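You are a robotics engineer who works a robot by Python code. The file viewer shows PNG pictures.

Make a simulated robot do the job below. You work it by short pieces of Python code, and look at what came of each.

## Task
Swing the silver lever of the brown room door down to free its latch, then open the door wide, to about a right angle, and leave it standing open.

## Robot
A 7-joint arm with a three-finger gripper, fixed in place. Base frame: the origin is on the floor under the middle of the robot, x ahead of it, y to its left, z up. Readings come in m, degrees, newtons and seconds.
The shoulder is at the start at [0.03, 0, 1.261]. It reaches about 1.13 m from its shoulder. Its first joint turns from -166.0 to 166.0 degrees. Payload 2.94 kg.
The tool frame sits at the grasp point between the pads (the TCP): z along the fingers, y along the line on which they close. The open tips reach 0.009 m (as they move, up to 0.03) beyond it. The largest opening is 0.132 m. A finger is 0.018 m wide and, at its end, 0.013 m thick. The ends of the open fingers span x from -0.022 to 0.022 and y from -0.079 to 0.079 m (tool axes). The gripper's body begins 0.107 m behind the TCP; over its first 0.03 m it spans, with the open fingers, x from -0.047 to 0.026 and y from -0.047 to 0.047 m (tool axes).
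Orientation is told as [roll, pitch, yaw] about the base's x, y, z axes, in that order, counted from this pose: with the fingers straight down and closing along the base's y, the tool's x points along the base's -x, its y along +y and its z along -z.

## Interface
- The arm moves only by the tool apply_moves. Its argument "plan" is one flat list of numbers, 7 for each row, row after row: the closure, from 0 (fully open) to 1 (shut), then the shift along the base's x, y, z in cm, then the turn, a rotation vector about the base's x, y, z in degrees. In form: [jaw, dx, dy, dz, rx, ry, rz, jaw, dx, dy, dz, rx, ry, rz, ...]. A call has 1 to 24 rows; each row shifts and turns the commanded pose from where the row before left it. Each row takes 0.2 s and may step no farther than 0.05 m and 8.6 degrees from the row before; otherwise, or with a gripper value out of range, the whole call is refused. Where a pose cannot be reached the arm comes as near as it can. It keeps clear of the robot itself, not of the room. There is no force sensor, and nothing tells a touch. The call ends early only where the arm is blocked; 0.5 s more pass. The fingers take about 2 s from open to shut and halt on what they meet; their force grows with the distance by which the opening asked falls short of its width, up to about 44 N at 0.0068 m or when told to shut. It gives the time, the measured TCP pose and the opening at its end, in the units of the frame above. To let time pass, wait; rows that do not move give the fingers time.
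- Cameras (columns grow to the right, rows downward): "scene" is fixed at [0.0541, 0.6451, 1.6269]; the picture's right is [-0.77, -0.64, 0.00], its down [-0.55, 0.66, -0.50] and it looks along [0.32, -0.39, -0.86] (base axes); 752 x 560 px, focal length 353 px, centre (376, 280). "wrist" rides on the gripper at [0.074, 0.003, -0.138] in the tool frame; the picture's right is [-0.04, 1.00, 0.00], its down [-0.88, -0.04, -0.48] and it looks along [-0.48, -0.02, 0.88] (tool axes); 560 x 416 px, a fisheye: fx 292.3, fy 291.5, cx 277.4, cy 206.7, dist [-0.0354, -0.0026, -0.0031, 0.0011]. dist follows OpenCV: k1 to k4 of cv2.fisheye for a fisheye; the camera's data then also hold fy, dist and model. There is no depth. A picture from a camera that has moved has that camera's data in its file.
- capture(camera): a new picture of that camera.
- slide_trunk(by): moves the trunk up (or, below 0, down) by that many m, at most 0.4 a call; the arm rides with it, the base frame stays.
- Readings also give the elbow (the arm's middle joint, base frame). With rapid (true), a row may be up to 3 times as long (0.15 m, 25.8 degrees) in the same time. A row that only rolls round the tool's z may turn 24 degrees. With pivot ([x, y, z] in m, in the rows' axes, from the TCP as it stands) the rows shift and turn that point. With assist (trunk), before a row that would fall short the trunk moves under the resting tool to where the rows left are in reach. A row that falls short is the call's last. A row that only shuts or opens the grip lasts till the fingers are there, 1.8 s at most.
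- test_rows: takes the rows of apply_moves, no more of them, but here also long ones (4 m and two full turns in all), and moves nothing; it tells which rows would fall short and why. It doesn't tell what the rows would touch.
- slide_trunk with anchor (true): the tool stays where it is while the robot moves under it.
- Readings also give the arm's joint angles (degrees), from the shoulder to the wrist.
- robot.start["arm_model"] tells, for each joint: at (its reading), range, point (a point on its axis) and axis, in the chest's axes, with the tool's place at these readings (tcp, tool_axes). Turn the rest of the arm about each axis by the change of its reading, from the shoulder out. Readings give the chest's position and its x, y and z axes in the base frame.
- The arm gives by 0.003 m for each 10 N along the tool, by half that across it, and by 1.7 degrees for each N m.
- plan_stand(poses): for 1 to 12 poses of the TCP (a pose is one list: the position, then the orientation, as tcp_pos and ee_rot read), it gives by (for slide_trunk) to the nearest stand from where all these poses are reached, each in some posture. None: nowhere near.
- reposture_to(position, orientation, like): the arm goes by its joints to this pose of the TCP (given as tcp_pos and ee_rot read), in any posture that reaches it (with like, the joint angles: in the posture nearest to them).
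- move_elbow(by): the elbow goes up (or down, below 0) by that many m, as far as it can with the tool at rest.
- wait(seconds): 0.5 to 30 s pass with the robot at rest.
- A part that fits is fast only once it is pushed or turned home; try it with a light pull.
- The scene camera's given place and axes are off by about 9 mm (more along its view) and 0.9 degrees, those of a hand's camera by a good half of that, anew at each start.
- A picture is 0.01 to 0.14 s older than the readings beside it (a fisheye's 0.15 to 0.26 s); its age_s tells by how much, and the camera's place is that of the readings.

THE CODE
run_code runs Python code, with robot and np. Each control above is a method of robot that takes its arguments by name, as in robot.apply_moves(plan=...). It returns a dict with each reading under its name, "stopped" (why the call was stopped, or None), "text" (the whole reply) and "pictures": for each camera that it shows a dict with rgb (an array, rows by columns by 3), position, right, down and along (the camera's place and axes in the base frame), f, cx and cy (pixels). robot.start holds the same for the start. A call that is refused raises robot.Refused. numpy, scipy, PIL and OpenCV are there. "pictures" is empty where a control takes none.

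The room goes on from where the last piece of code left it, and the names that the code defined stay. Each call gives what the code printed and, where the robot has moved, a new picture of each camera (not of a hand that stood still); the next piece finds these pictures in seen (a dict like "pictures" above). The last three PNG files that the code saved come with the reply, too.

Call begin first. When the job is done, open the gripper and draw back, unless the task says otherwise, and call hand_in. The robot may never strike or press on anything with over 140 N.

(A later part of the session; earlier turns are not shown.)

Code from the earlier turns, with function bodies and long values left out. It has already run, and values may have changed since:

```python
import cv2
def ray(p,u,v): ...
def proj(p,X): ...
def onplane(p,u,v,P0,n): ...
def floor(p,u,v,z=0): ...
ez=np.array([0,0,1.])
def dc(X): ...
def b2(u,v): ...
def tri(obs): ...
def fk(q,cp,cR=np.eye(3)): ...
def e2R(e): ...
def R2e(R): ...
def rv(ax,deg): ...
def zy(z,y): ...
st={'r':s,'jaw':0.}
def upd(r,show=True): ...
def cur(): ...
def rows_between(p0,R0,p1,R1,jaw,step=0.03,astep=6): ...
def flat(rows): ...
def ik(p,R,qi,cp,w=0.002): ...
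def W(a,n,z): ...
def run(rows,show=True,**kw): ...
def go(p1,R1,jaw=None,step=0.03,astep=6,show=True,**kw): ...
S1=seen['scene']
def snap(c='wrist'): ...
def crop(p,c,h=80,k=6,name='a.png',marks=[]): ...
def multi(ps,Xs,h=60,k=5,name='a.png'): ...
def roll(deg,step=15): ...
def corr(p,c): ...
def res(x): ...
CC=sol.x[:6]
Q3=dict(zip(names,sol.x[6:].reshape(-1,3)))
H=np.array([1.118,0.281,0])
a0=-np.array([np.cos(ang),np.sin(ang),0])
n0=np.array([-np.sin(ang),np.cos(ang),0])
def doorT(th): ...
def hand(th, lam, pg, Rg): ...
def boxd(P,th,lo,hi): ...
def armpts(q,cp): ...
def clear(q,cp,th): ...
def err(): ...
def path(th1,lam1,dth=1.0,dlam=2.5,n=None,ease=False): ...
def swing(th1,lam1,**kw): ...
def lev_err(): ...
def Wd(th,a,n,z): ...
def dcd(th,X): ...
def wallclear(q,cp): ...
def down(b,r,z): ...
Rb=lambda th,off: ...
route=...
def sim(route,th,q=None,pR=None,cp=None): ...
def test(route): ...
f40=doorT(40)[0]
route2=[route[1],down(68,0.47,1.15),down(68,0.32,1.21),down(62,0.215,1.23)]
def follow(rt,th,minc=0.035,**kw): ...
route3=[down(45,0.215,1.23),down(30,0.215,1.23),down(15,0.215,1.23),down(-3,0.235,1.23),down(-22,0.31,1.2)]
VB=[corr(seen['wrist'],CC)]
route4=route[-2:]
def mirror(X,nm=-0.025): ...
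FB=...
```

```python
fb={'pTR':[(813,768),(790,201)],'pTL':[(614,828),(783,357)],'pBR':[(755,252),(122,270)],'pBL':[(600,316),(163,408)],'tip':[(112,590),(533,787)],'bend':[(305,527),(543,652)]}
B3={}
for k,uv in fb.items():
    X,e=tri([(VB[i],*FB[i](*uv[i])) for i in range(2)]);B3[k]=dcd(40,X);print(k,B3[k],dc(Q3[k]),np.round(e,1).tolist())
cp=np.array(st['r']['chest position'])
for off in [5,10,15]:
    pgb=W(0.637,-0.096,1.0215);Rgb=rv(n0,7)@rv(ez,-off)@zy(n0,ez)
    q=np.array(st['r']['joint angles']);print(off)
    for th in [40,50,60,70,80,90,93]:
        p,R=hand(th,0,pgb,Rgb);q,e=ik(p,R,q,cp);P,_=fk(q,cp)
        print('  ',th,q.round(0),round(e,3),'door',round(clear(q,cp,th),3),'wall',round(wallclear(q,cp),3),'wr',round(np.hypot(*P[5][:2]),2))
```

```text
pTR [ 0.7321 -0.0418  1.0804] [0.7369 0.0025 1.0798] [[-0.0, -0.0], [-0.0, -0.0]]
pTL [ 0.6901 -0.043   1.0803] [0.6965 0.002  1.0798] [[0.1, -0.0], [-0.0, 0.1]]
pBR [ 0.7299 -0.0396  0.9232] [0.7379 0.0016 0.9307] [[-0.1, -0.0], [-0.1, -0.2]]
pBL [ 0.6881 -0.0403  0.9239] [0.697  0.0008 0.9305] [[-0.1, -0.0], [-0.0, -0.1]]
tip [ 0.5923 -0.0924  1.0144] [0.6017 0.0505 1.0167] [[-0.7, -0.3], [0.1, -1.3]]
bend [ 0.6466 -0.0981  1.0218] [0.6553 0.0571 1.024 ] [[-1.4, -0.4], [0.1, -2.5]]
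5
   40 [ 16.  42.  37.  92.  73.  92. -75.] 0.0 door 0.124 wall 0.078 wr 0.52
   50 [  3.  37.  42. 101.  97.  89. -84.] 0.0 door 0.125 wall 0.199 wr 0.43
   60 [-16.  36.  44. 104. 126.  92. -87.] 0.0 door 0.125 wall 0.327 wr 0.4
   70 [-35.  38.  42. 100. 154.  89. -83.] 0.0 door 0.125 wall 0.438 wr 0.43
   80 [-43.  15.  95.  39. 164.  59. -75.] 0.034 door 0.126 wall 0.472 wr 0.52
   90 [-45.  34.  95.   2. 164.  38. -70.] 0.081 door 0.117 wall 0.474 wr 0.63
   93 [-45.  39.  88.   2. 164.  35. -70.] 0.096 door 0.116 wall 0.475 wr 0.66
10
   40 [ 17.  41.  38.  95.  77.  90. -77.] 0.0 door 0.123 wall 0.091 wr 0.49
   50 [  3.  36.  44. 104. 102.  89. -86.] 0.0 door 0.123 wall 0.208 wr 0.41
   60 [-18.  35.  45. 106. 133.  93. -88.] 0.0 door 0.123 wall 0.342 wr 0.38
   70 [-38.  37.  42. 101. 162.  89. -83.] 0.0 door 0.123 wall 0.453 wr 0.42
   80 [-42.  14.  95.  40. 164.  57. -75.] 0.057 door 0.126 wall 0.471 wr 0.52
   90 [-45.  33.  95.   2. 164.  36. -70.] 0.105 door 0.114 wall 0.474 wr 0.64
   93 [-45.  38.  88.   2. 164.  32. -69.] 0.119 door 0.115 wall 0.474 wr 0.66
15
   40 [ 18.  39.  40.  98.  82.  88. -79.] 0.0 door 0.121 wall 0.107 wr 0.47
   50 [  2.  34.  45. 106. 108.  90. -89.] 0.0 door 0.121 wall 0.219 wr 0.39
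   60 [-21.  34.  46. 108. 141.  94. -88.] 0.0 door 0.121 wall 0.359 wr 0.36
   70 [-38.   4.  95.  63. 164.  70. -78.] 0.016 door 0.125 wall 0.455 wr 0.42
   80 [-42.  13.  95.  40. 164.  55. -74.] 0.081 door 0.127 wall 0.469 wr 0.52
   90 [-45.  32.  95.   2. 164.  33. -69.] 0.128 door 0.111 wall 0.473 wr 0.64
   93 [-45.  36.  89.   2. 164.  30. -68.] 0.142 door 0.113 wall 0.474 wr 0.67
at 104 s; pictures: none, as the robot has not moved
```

```python
for off in [-15,-20,-25]:
    pgb=W(0.630,-0.094,1.0205);Rgb=rv(n0,7)@rv(ez,-off)@zy(n0,ez)
    q=np.array(st['r']['joint angles']);print(off)
    p,R=hand(40,0,pgb,Rgb);q,e=ik(p-0.06*R[:,2],R,q,cp);print('  pre',q.round(0),round(e,3),round(wallclear(q,cp),3))
    for th in [40,50,60,70,80,90,93]:
        p,R=hand(th,0,pgb,Rgb);q,e=ik(p,R,q,cp);P,_=fk(q,cp)
        print('  ',th,q.round(0),round(e,3),'door',round(clear(q,cp,th),3),'wall',round(wallclear(q,cp),3),'wr',round(np.hypot(*P[5][:2]),2))
    q,e=ik(p-0.08*R[:,2],R,q,cp);print('  post',q.round(0),round(e,3))
```

```text
-15
  pre [ 17.  55.  28.  75.  56. 105. -65.] 0.0 0.044
   40 [ 12.  51.  30.  80.  60. 101. -67.] 0.0 door 0.119 wall 0.087 wr 0.61
   50 [  2.  46.  35.  89.  78.  94. -74.] 0.0 door 0.119 wall 0.181 wr 0.53
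   60 [-11.  43.  38.  94. 101.  90. -78.] 0.0 door 0.119 wall 0.287 wr 0.49
   70 [-25.  44.  37.  92. 125.  88. -78.] 0.0 door 0.119 wall 0.382 wr 0.5
   80 [-37.  48.  33.  86. 146.  81. -76.] 0.0 door 0.119 wall 0.447 wr 0.55
   90 [-45.  56.  27.  74. 163.  69. -77.] 0.0 door 0.119 wall 0.472 wr 0.63
   93 [-46.  44.  82.   7. 164.  45. -72.] 0.001 door 0.118 wall 0.475 wr 0.66
  post [-45.  29.  95.  17. 164.  53. -73.] 0.0
-20
  pre [ 15.  58.  26.  71.  53. 108. -63.] 0.0 0.06
   40 [ 10.  54.  29.  77.  57. 104. -66.] 0.0 door 0.115 wall 0.102 wr 0.62
   50 [  2.  48.  33.  87.  74.  96. -72.] 0.0 door 0.115 wall 0.185 wr 0.55
   60 [-11.  45.  36.  91.  96.  91. -75.] 0.0 door 0.115 wall 0.283 wr 0.52
   70 [-24.  46.  35.  90. 118.  88. -76.] 0.0 door 0.115 wall 0.373 wr 0.52
   80 [-35.  50.  32.  84. 139.  81. -74.] 0.0 door 0.115 wall 0.438 wr 0.57
   90 [-42.  57.  26.  73. 156.  70. -74.] 0.0 door 0.115 wall 0.466 wr 0.64
   93 [-44.  60.  24.  68. 160.  66. -74.] 0.0 door 0.115 wall 0.471 wr 0.67
  post [-42.  53.  30.  79. 159.  75. -77.] 0.0
-25
  pre [ 13.  61.  24.  68.  51. 111. -62.] 0.0 0.073
   40 [  9.  56.  27.  74.  54. 107. -65.] 0.0 door 0.111 wall 0.113 wr 0.64
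   50 [  1.  50.  32.  84.  70.  98. -70.] 0.0 door 0.111 wall 0.19 wr 0.58
   60 [-10.  47.  34.  88.  91.  93. -73.] 0.0 door 0.111 wall 0.281 wr 0.54
   70 [-23.  48.  34.  87. 112.  88. -73.] 0.0 door 0.111 wall 0.365 wr 0.54
   80 [-33.  52.  31.  82. 132.  82. -72.] 0.0 door 0.111 wall 0.429 wr 0.58
   90 [-41.  59.  25.  71. 148.  71. -71.] 0.0 door 0.111 wall 0.459 wr 0.65
   93 [-42.  62.  23.  67. 153.  67. -71.] 0.0 door 0.111 wall 0.464 wr 0.68
  post [-39.  55.  29.  77. 151.  75. -74.] 0.0
at 104 s; pictures: none, as the robot has not moved
```

```python
pgb=W(0.635,-0.102,1.0215)
def Rgb_(off): return rv(n0,7)@rv(ez,-off)@zy(n0,ez)
route5=[hand(40,0,W(0.645,-0.125,1.0215),Rgb_(20)),hand(40,0,W(0.635,-0.108,1.0215),Rgb_(0)),hand(40,0,pgb,Rgb_(-22))]
sim(route5,40);test(route5)
for w in route5:
    ok=follow([w],40,step=0.012,astep=3)
    VB.append(corr(snap(),CC))
    if not ok: break
FB2=[crop(p,proj(p,Wd(40,0.68,-0.08,1.01)),130,4,n,[f40(mirror(Q3[k])) for k in['tip','bend','pTR','pBL','pTL','pBR']]+([cur()[0]] if n=='b.png' else [])) for p,n in zip([VB[2],VB[-1]],['a.png','b.png'])]
```

```text
[0.49 0.1  1.02] [ 22.  37.  41. 100.  82.  88. -81.] err 0.000 door 0.146 wall 0.099
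[0.5  0.11 1.02] [ 17.  45.  35.  89.  68.  94. -72.] err 0.000 door 0.137 wall 0.058
[0.5  0.12 1.02] [ 11.  54.  29.  76.  55. 105. -66.] err 0.000 door 0.122 wall 0.057
3 every row is in reach
t 105.6 stop None tcp [0.4848, 0.0962, 1.0226] rot [87.6, 6.2, -15.6] open 0.1322 q [23.1, 36.2, 41.6, 100.6, 82.2, 87.9, -82.5] chest z 1.2593
   door 0.151 wall 0.112 err 0.003
t 108.0 stop None tcp [0.4944, 0.1156, 1.0208] rot [90.4, 6.7, 4.6] open 0.1322 q [17.6, 43.8, 35.9, 89.0, 68.2, 94.4, -73.2] chest z 1.2598
   door 0.141 wall 0.056 err 0.003
t 111.3 stop None tcp [0.493, 0.1206, 1.022] rot [92.9, 6.4, 26.5] open 0.1322 q [11.8, 52.3, 30.2, 76.8, 54.6, 105.1, -67.2] chest z 1.2598
   door 0.127 wall 0.091 err 0.003
a.png origin 115 -20 k 4
b.png origin 114 1 k 4
at 112 s; pictures: scene, wrist, a.png, b.png
```

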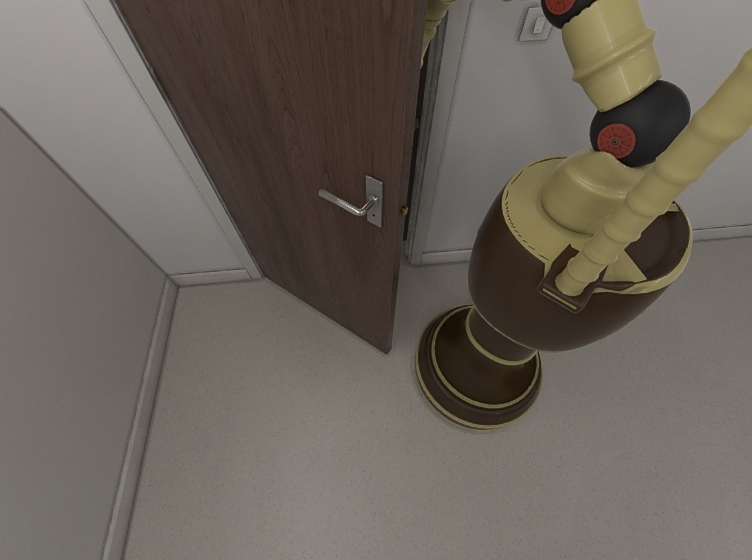

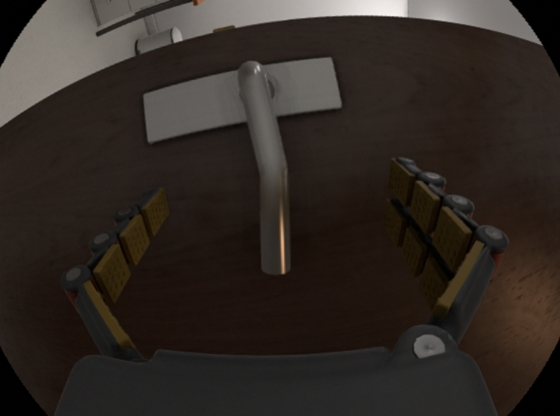

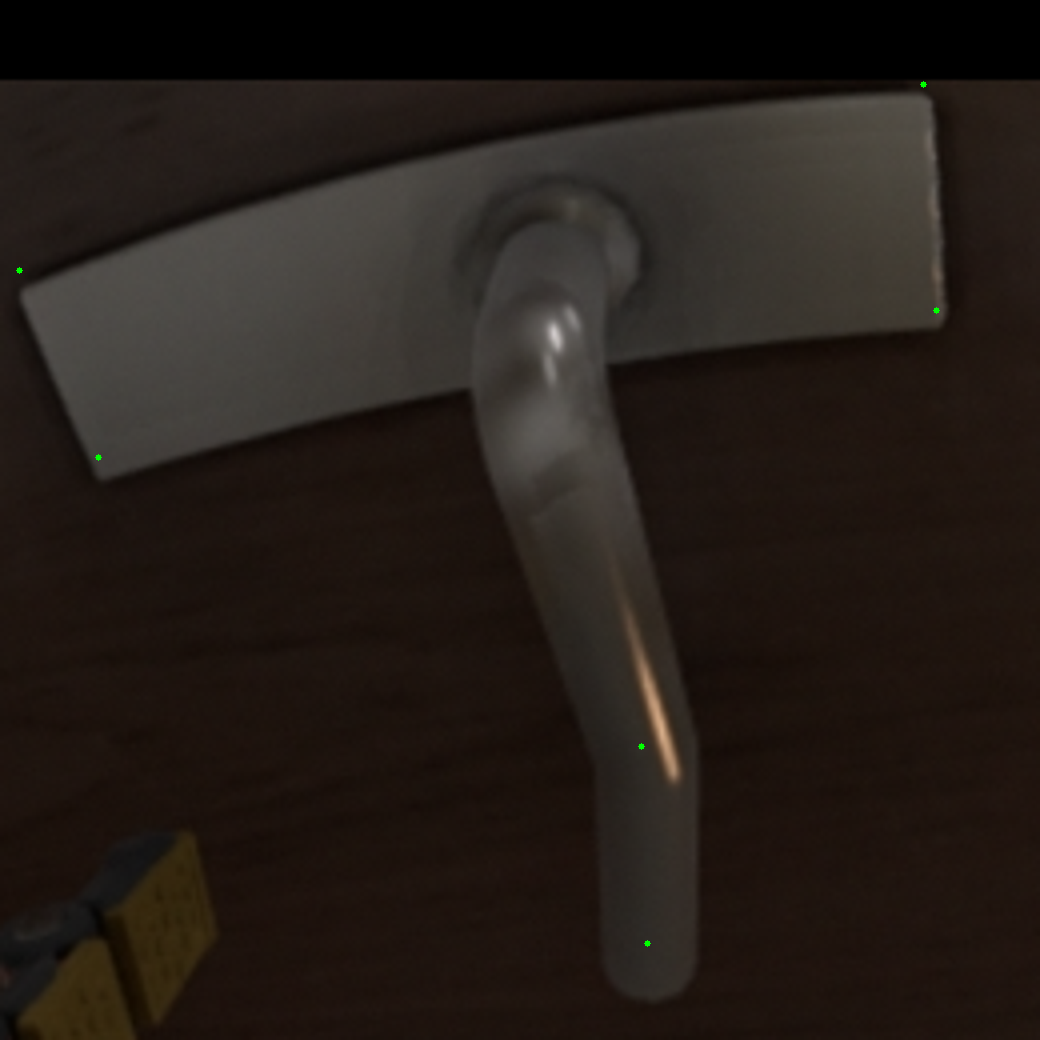

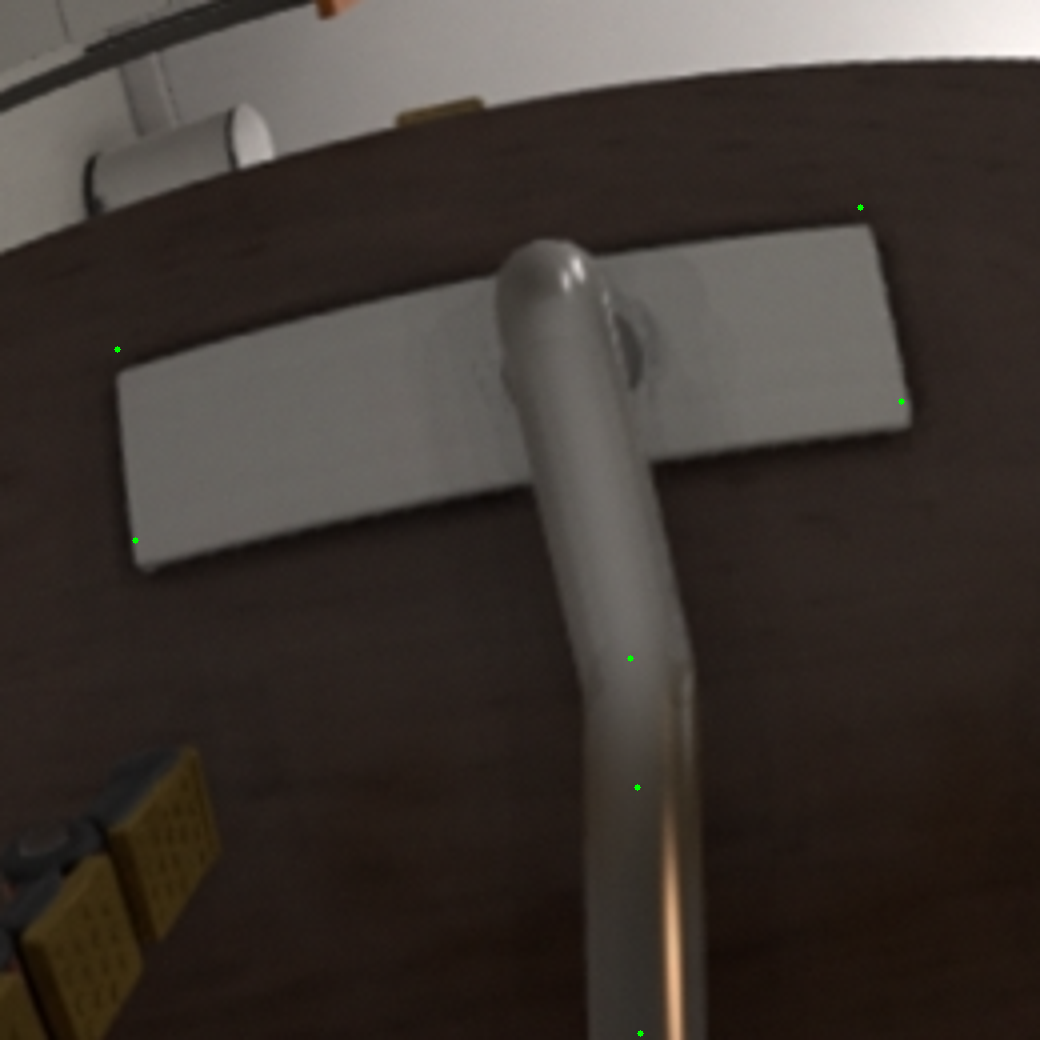

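```python
H2=H-0.004*n0
pB,RB=st['cmd']
st['jaw']=1.
run([[0.7,0,0,0,0,0,0]]);r=run([[1,0,0,0,0,0,0]]*3);err()
def hand2(th):
    R=rv(ez,-(th-40)) if th!=40 else np.eye(3)
    return H2+R@(pB-H2),R@RB
st['th']=40.
def path2(th1,n):
    th0=st['th'];pp,RR=st['cmd'];rows=[]
    for k in np.arange(1,n+1)/n:
        k=0.5-0.5*np.cos(np.pi*k)
        p,R=hand2(th0+k*(th1-th0))
        rows+=rows_between(pp,RR,p,R,st['jaw'],0.049,8.5);pp,RR=p,R
    return rows,(pp,RR)
def swing2(th1,n=12):
    rows,end=path2(th1,n);r=run(rows)
    if not r['stopped']: st['cmd']=end;st['th']=th1
    e=cur()[0]-st['cmd'][0];R=rv(ez,-th1)
    print('   th',th1,'err mm radial %.1f normal %.1f z %.1f'%(e@(R@a0)*1e3,e@(R@n0)*1e3,e[2]*1e3))
    return (not r['stopped']) and np.linalg.norm(e)<0.008
print(robot.test_rows(plan=flat(path2(91,24)[0]))['text'])
if 0.012<r['opening']<0.02:
    for th in [45,55,65]:
        if not swing2(th): print('HALT');break
```

```text
t 113.4 stop None tcp [0.4934, 0.1202, 1.0216] rot [92.7, 6.1, 26.6] open 0.0395 q [11.7, 52.3, 30.2, 76.7, 54.6, 105.1, -67.3] chest z 1.2595
t 114.9 stop None tcp [0.4939, 0.1212, 1.0217] rot [93.0, 7.0, 26.6] open 0.0155 q [11.7, 52.4, 30.2, 76.8, 54.6, 105.2, -66.6] chest z 1.2595
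  pos err mm (a,n,z) [-0.   2.1  0.2] rot err (a,n,z) [-0.5  0.4 -1. ]
every row is in reach
t 117.5 stop None tcp [0.4821, 0.1752, 1.0213] rot [93.1, 7.1, 21.7] open 0.0155 q [7.8, 48.9, 33.1, 82.1, 62.5, 100.5, -69.2] chest z 1.2595
   th 45 err mm radial 1.9 normal 0.4 z -0.2
t 120.3 stop None tcp [0.4724, 0.287, 1.021] rot [92.9, 7.2, 11.8] open 0.0155 q [-2.9, 44.3, 37.2, 89.0, 82.0, 94.3, -73.9] chest z 1.2584
   th 55 err mm radial 3.3 normal -0.5 z -0.5
t 122.9 stop None tcp [0.4851, 0.4003, 1.0225] rot [92.8, 7.1, 1.8] open 0.0155 q [-15.9, 42.7, 38.9, 90.8, 104.7, 91.1, -75.9] chest z 1.2604
   th 65 err mm radial 2.3 normal 0.7 z 1.0
at 123 s; pictures: scene, wrist
```

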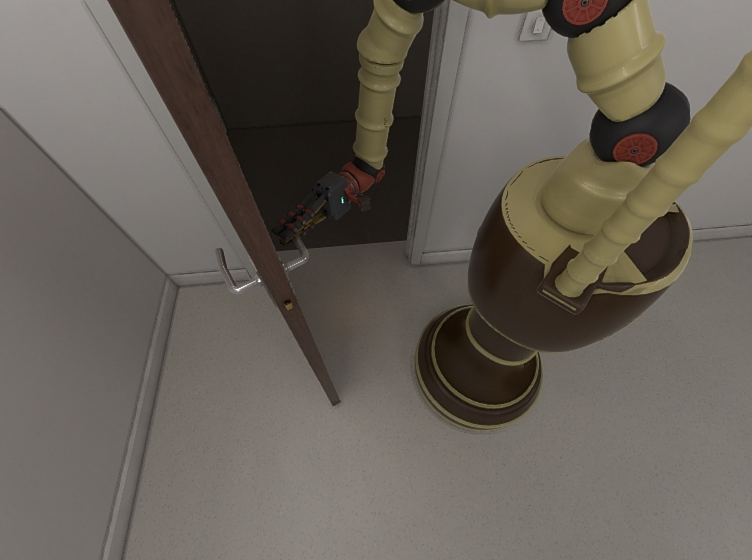

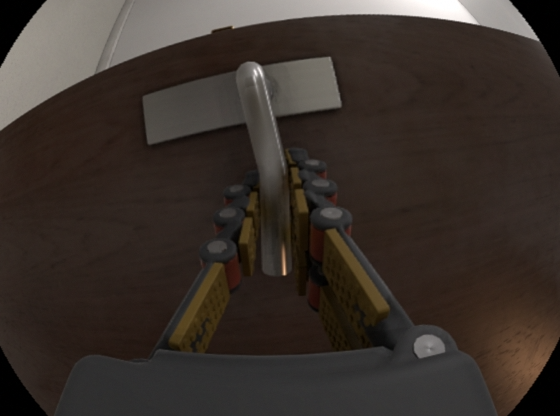

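```python
for th in [74,83,90]:
    if not swing2(th): print('HALT');break
```

```text
t 126.1 stop None tcp [0.5118, 0.4979, 1.0213] rot [92.9, 6.9, -7.2] open 0.0158 q [-27.3, 45.4, 37.3, 87.5, 124.8, 87.6, -75.3] chest z 1.2677
   th 74 err mm radial 2.3 normal 0.3 z -0.2
t 128.9 stop None tcp [0.5516, 0.5892, 1.0218] rot [92.8, 6.6, -16.1] open 0.0163 q [-36.6, 49.2, 34.2, 80.5, 142.4, 80.3, -73.8] chest z 1.2659
   th 83 err mm radial 3.2 normal -2.0 z 0.3
t 131.5 stop None tcp [0.5945, 0.6561, 1.0225] rot [92.7, 6.3, -23.0] open 0.0163 q [-41.8, 54.4, 30.2, 72.2, 153.7, 72.0, -73.7] chest z 1.2664
   th 90 err mm radial 2.6 normal -1.6 z 1.0
at 132 s; pictures: scene, wrist
```

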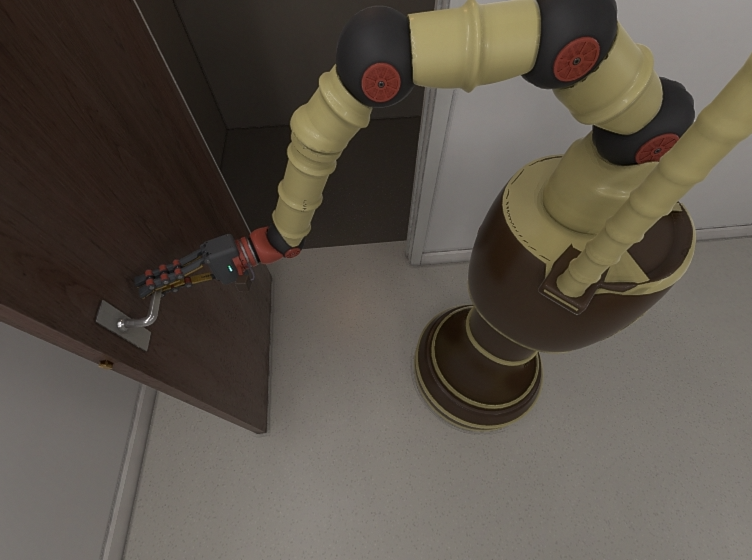

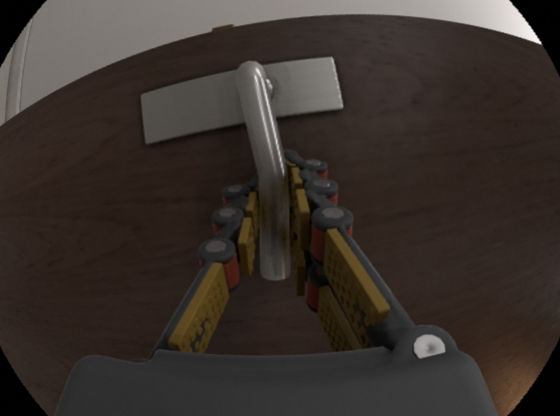

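```python
def heading(p,uv1,uv2):
    d=floor(p,*uv2,0.01)-floor(p,*uv1,0.01);return np.degrees(np.arctan2(d[1],d[0]))%360
print('angle',heading(S1,(264,275),(408,262.5))-heading(seen['scene'],(271,277),(267.5,432)))
robot.wait(seconds=1)
st['jaw']=0.
run([[0,0,0,0,0,0,0]]*2)
p,R=st['cmd']
nd=rv(ez,-90)@n0
out=[(p-0.09*R[:,2],R),(p-0.12*R[:,2]-0.06*nd+[0,0,0.03],R)]
sim(out,90);test(out)
follow(out,90,step=0.015)
```

```text
angle 88.44306603311716
t 134.9 stop None tcp [0.5953, 0.6567, 1.0205] rot [92.5, 6.2, -23.2] open 0.1319 q [-41.8, 54.3, 30.2, 72.2, 153.9, 71.9, -73.9] chest z 1.2667
[0.56 0.57 1.02] [-37.  49.  36.  81. 150.  80. -76.] err 0.000 door 0.135 wall 0.456
[0.51 0.5  1.05] [-34.  39.  41.  94. 147.  88. -80.] err 0.000 door 0.219 wall 0.442
2 every row is in reach
t 137.0 stop None tcp [0.5602, 0.5727, 1.0158] rot [92.4, 6.2, -23.2] open 0.1319 q [-37.6, 47.3, 36.7, 82.2, 150.7, 80.8, -77.2] chest z 1.2662
   door 0.206 wall 0.457 err 0.003
t 138.9 stop None tcp [0.5067, 0.5032, 1.0455] rot [92.4, 6.2, -23.2] open 0.1319 q [-34.7, 37.3, 42.5, 94.5, 148.2, 87.9, -80.9] chest z 1.2671
   door 0.295 wall 0.442 err 0.003
at 139 s; pictures: scene, wrist
```

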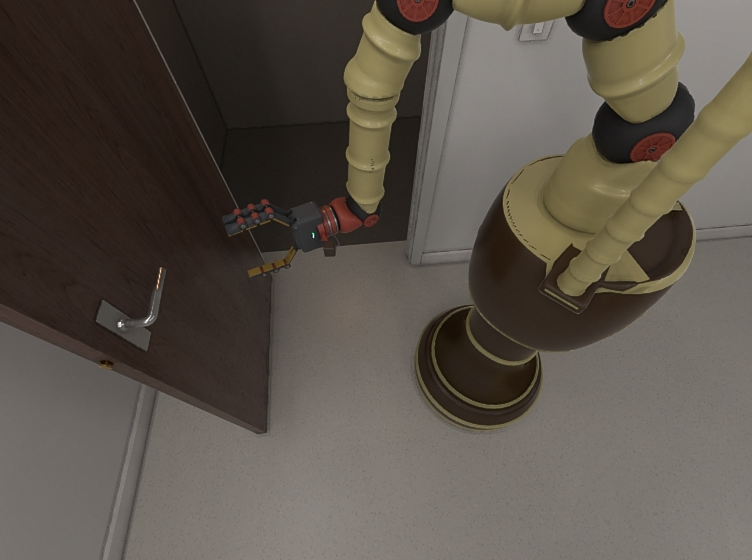

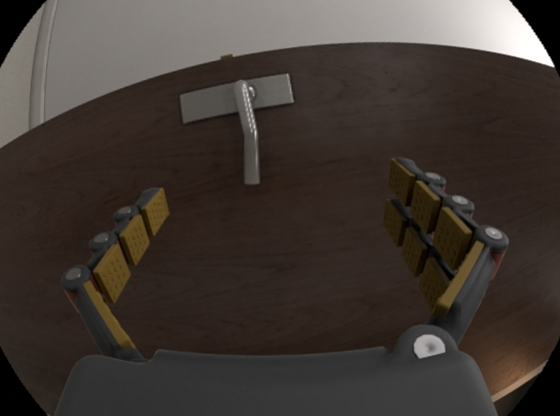

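```python
A=seen['scene']
robot.wait(seconds=6)
B=robot.capture(camera='scene')['pictures']['scene']
ga=cv2.cvtColor(A['rgb'],cv2.COLOR_RGB2GRAY).astype(np.float32);gb=cv2.cvtColor(B['rgb'],cv2.COLOR_RGB2GRAY).astype(np.float32)
print('door shift px',cv2.phaseCorrelate(ga[280:390,70:180].copy(),gb[280:390,70:180].copy()),cv2.phaseCorrelate(ga[380:460,220:300].copy(),gb[380:460,220:300].copy()))
print('angle',heading(S1,(264,275),(408,262.5))-heading(B,(271,277),(267.5,432)))
pw=corr(robot.capture(camera='wrist')['pictures']['wrist'],CC)
f90=doorT(90)[0]
crop(pw,(240,130),100,4,'a.png',[f90(mirror(Q3[k])) for k in['tip','pTR','pBL','pTL','pBR']])
```

```text
door shift px ((0.00240284117797529, -0.0008550870747967565), 0.9955943914254507) ((0.005951384497492995, -0.034890487181883145), 0.9570440801978112)
angle 88.44306603311716
a.png origin 140 30 k 4
at 145 s; pictures: scene, wrist, a.png
```

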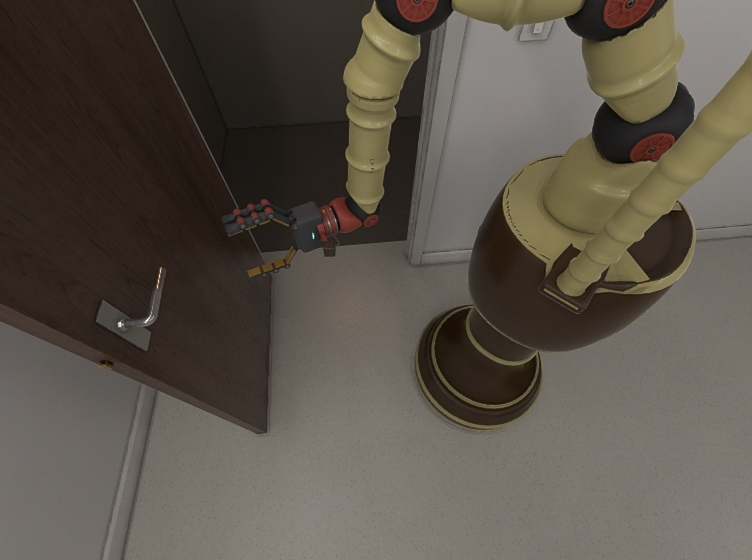

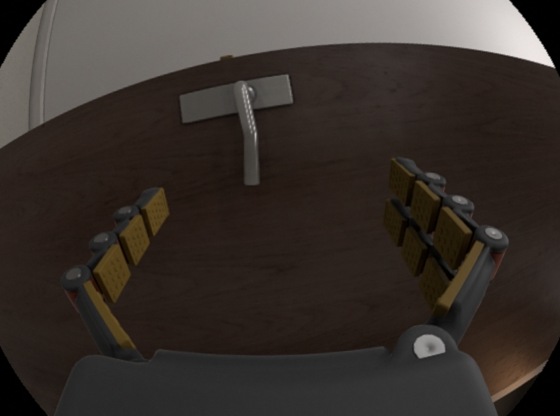

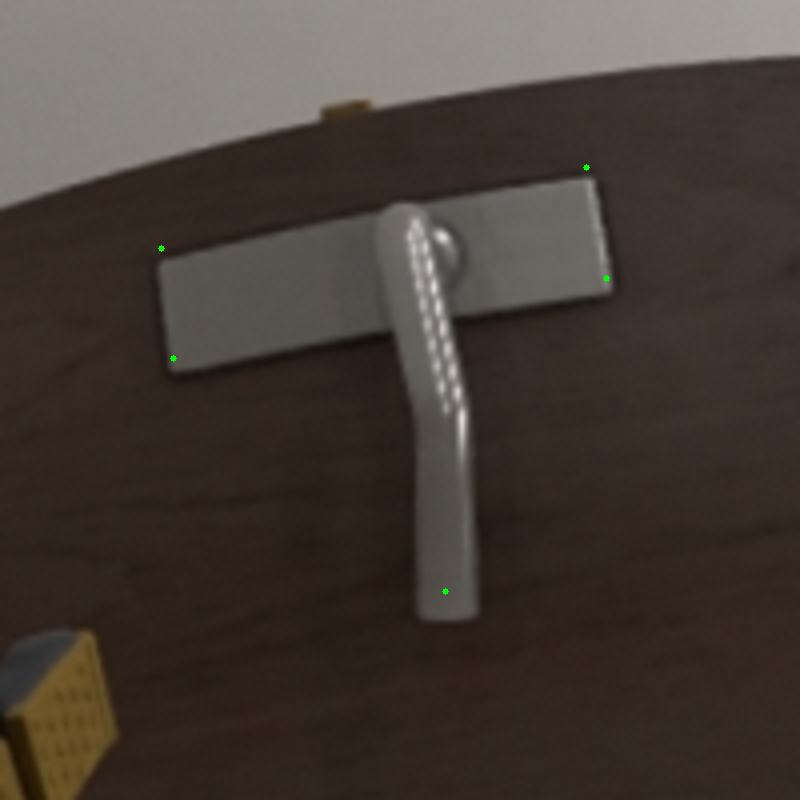

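Request:
hand_in()

```text
Handed in.
```

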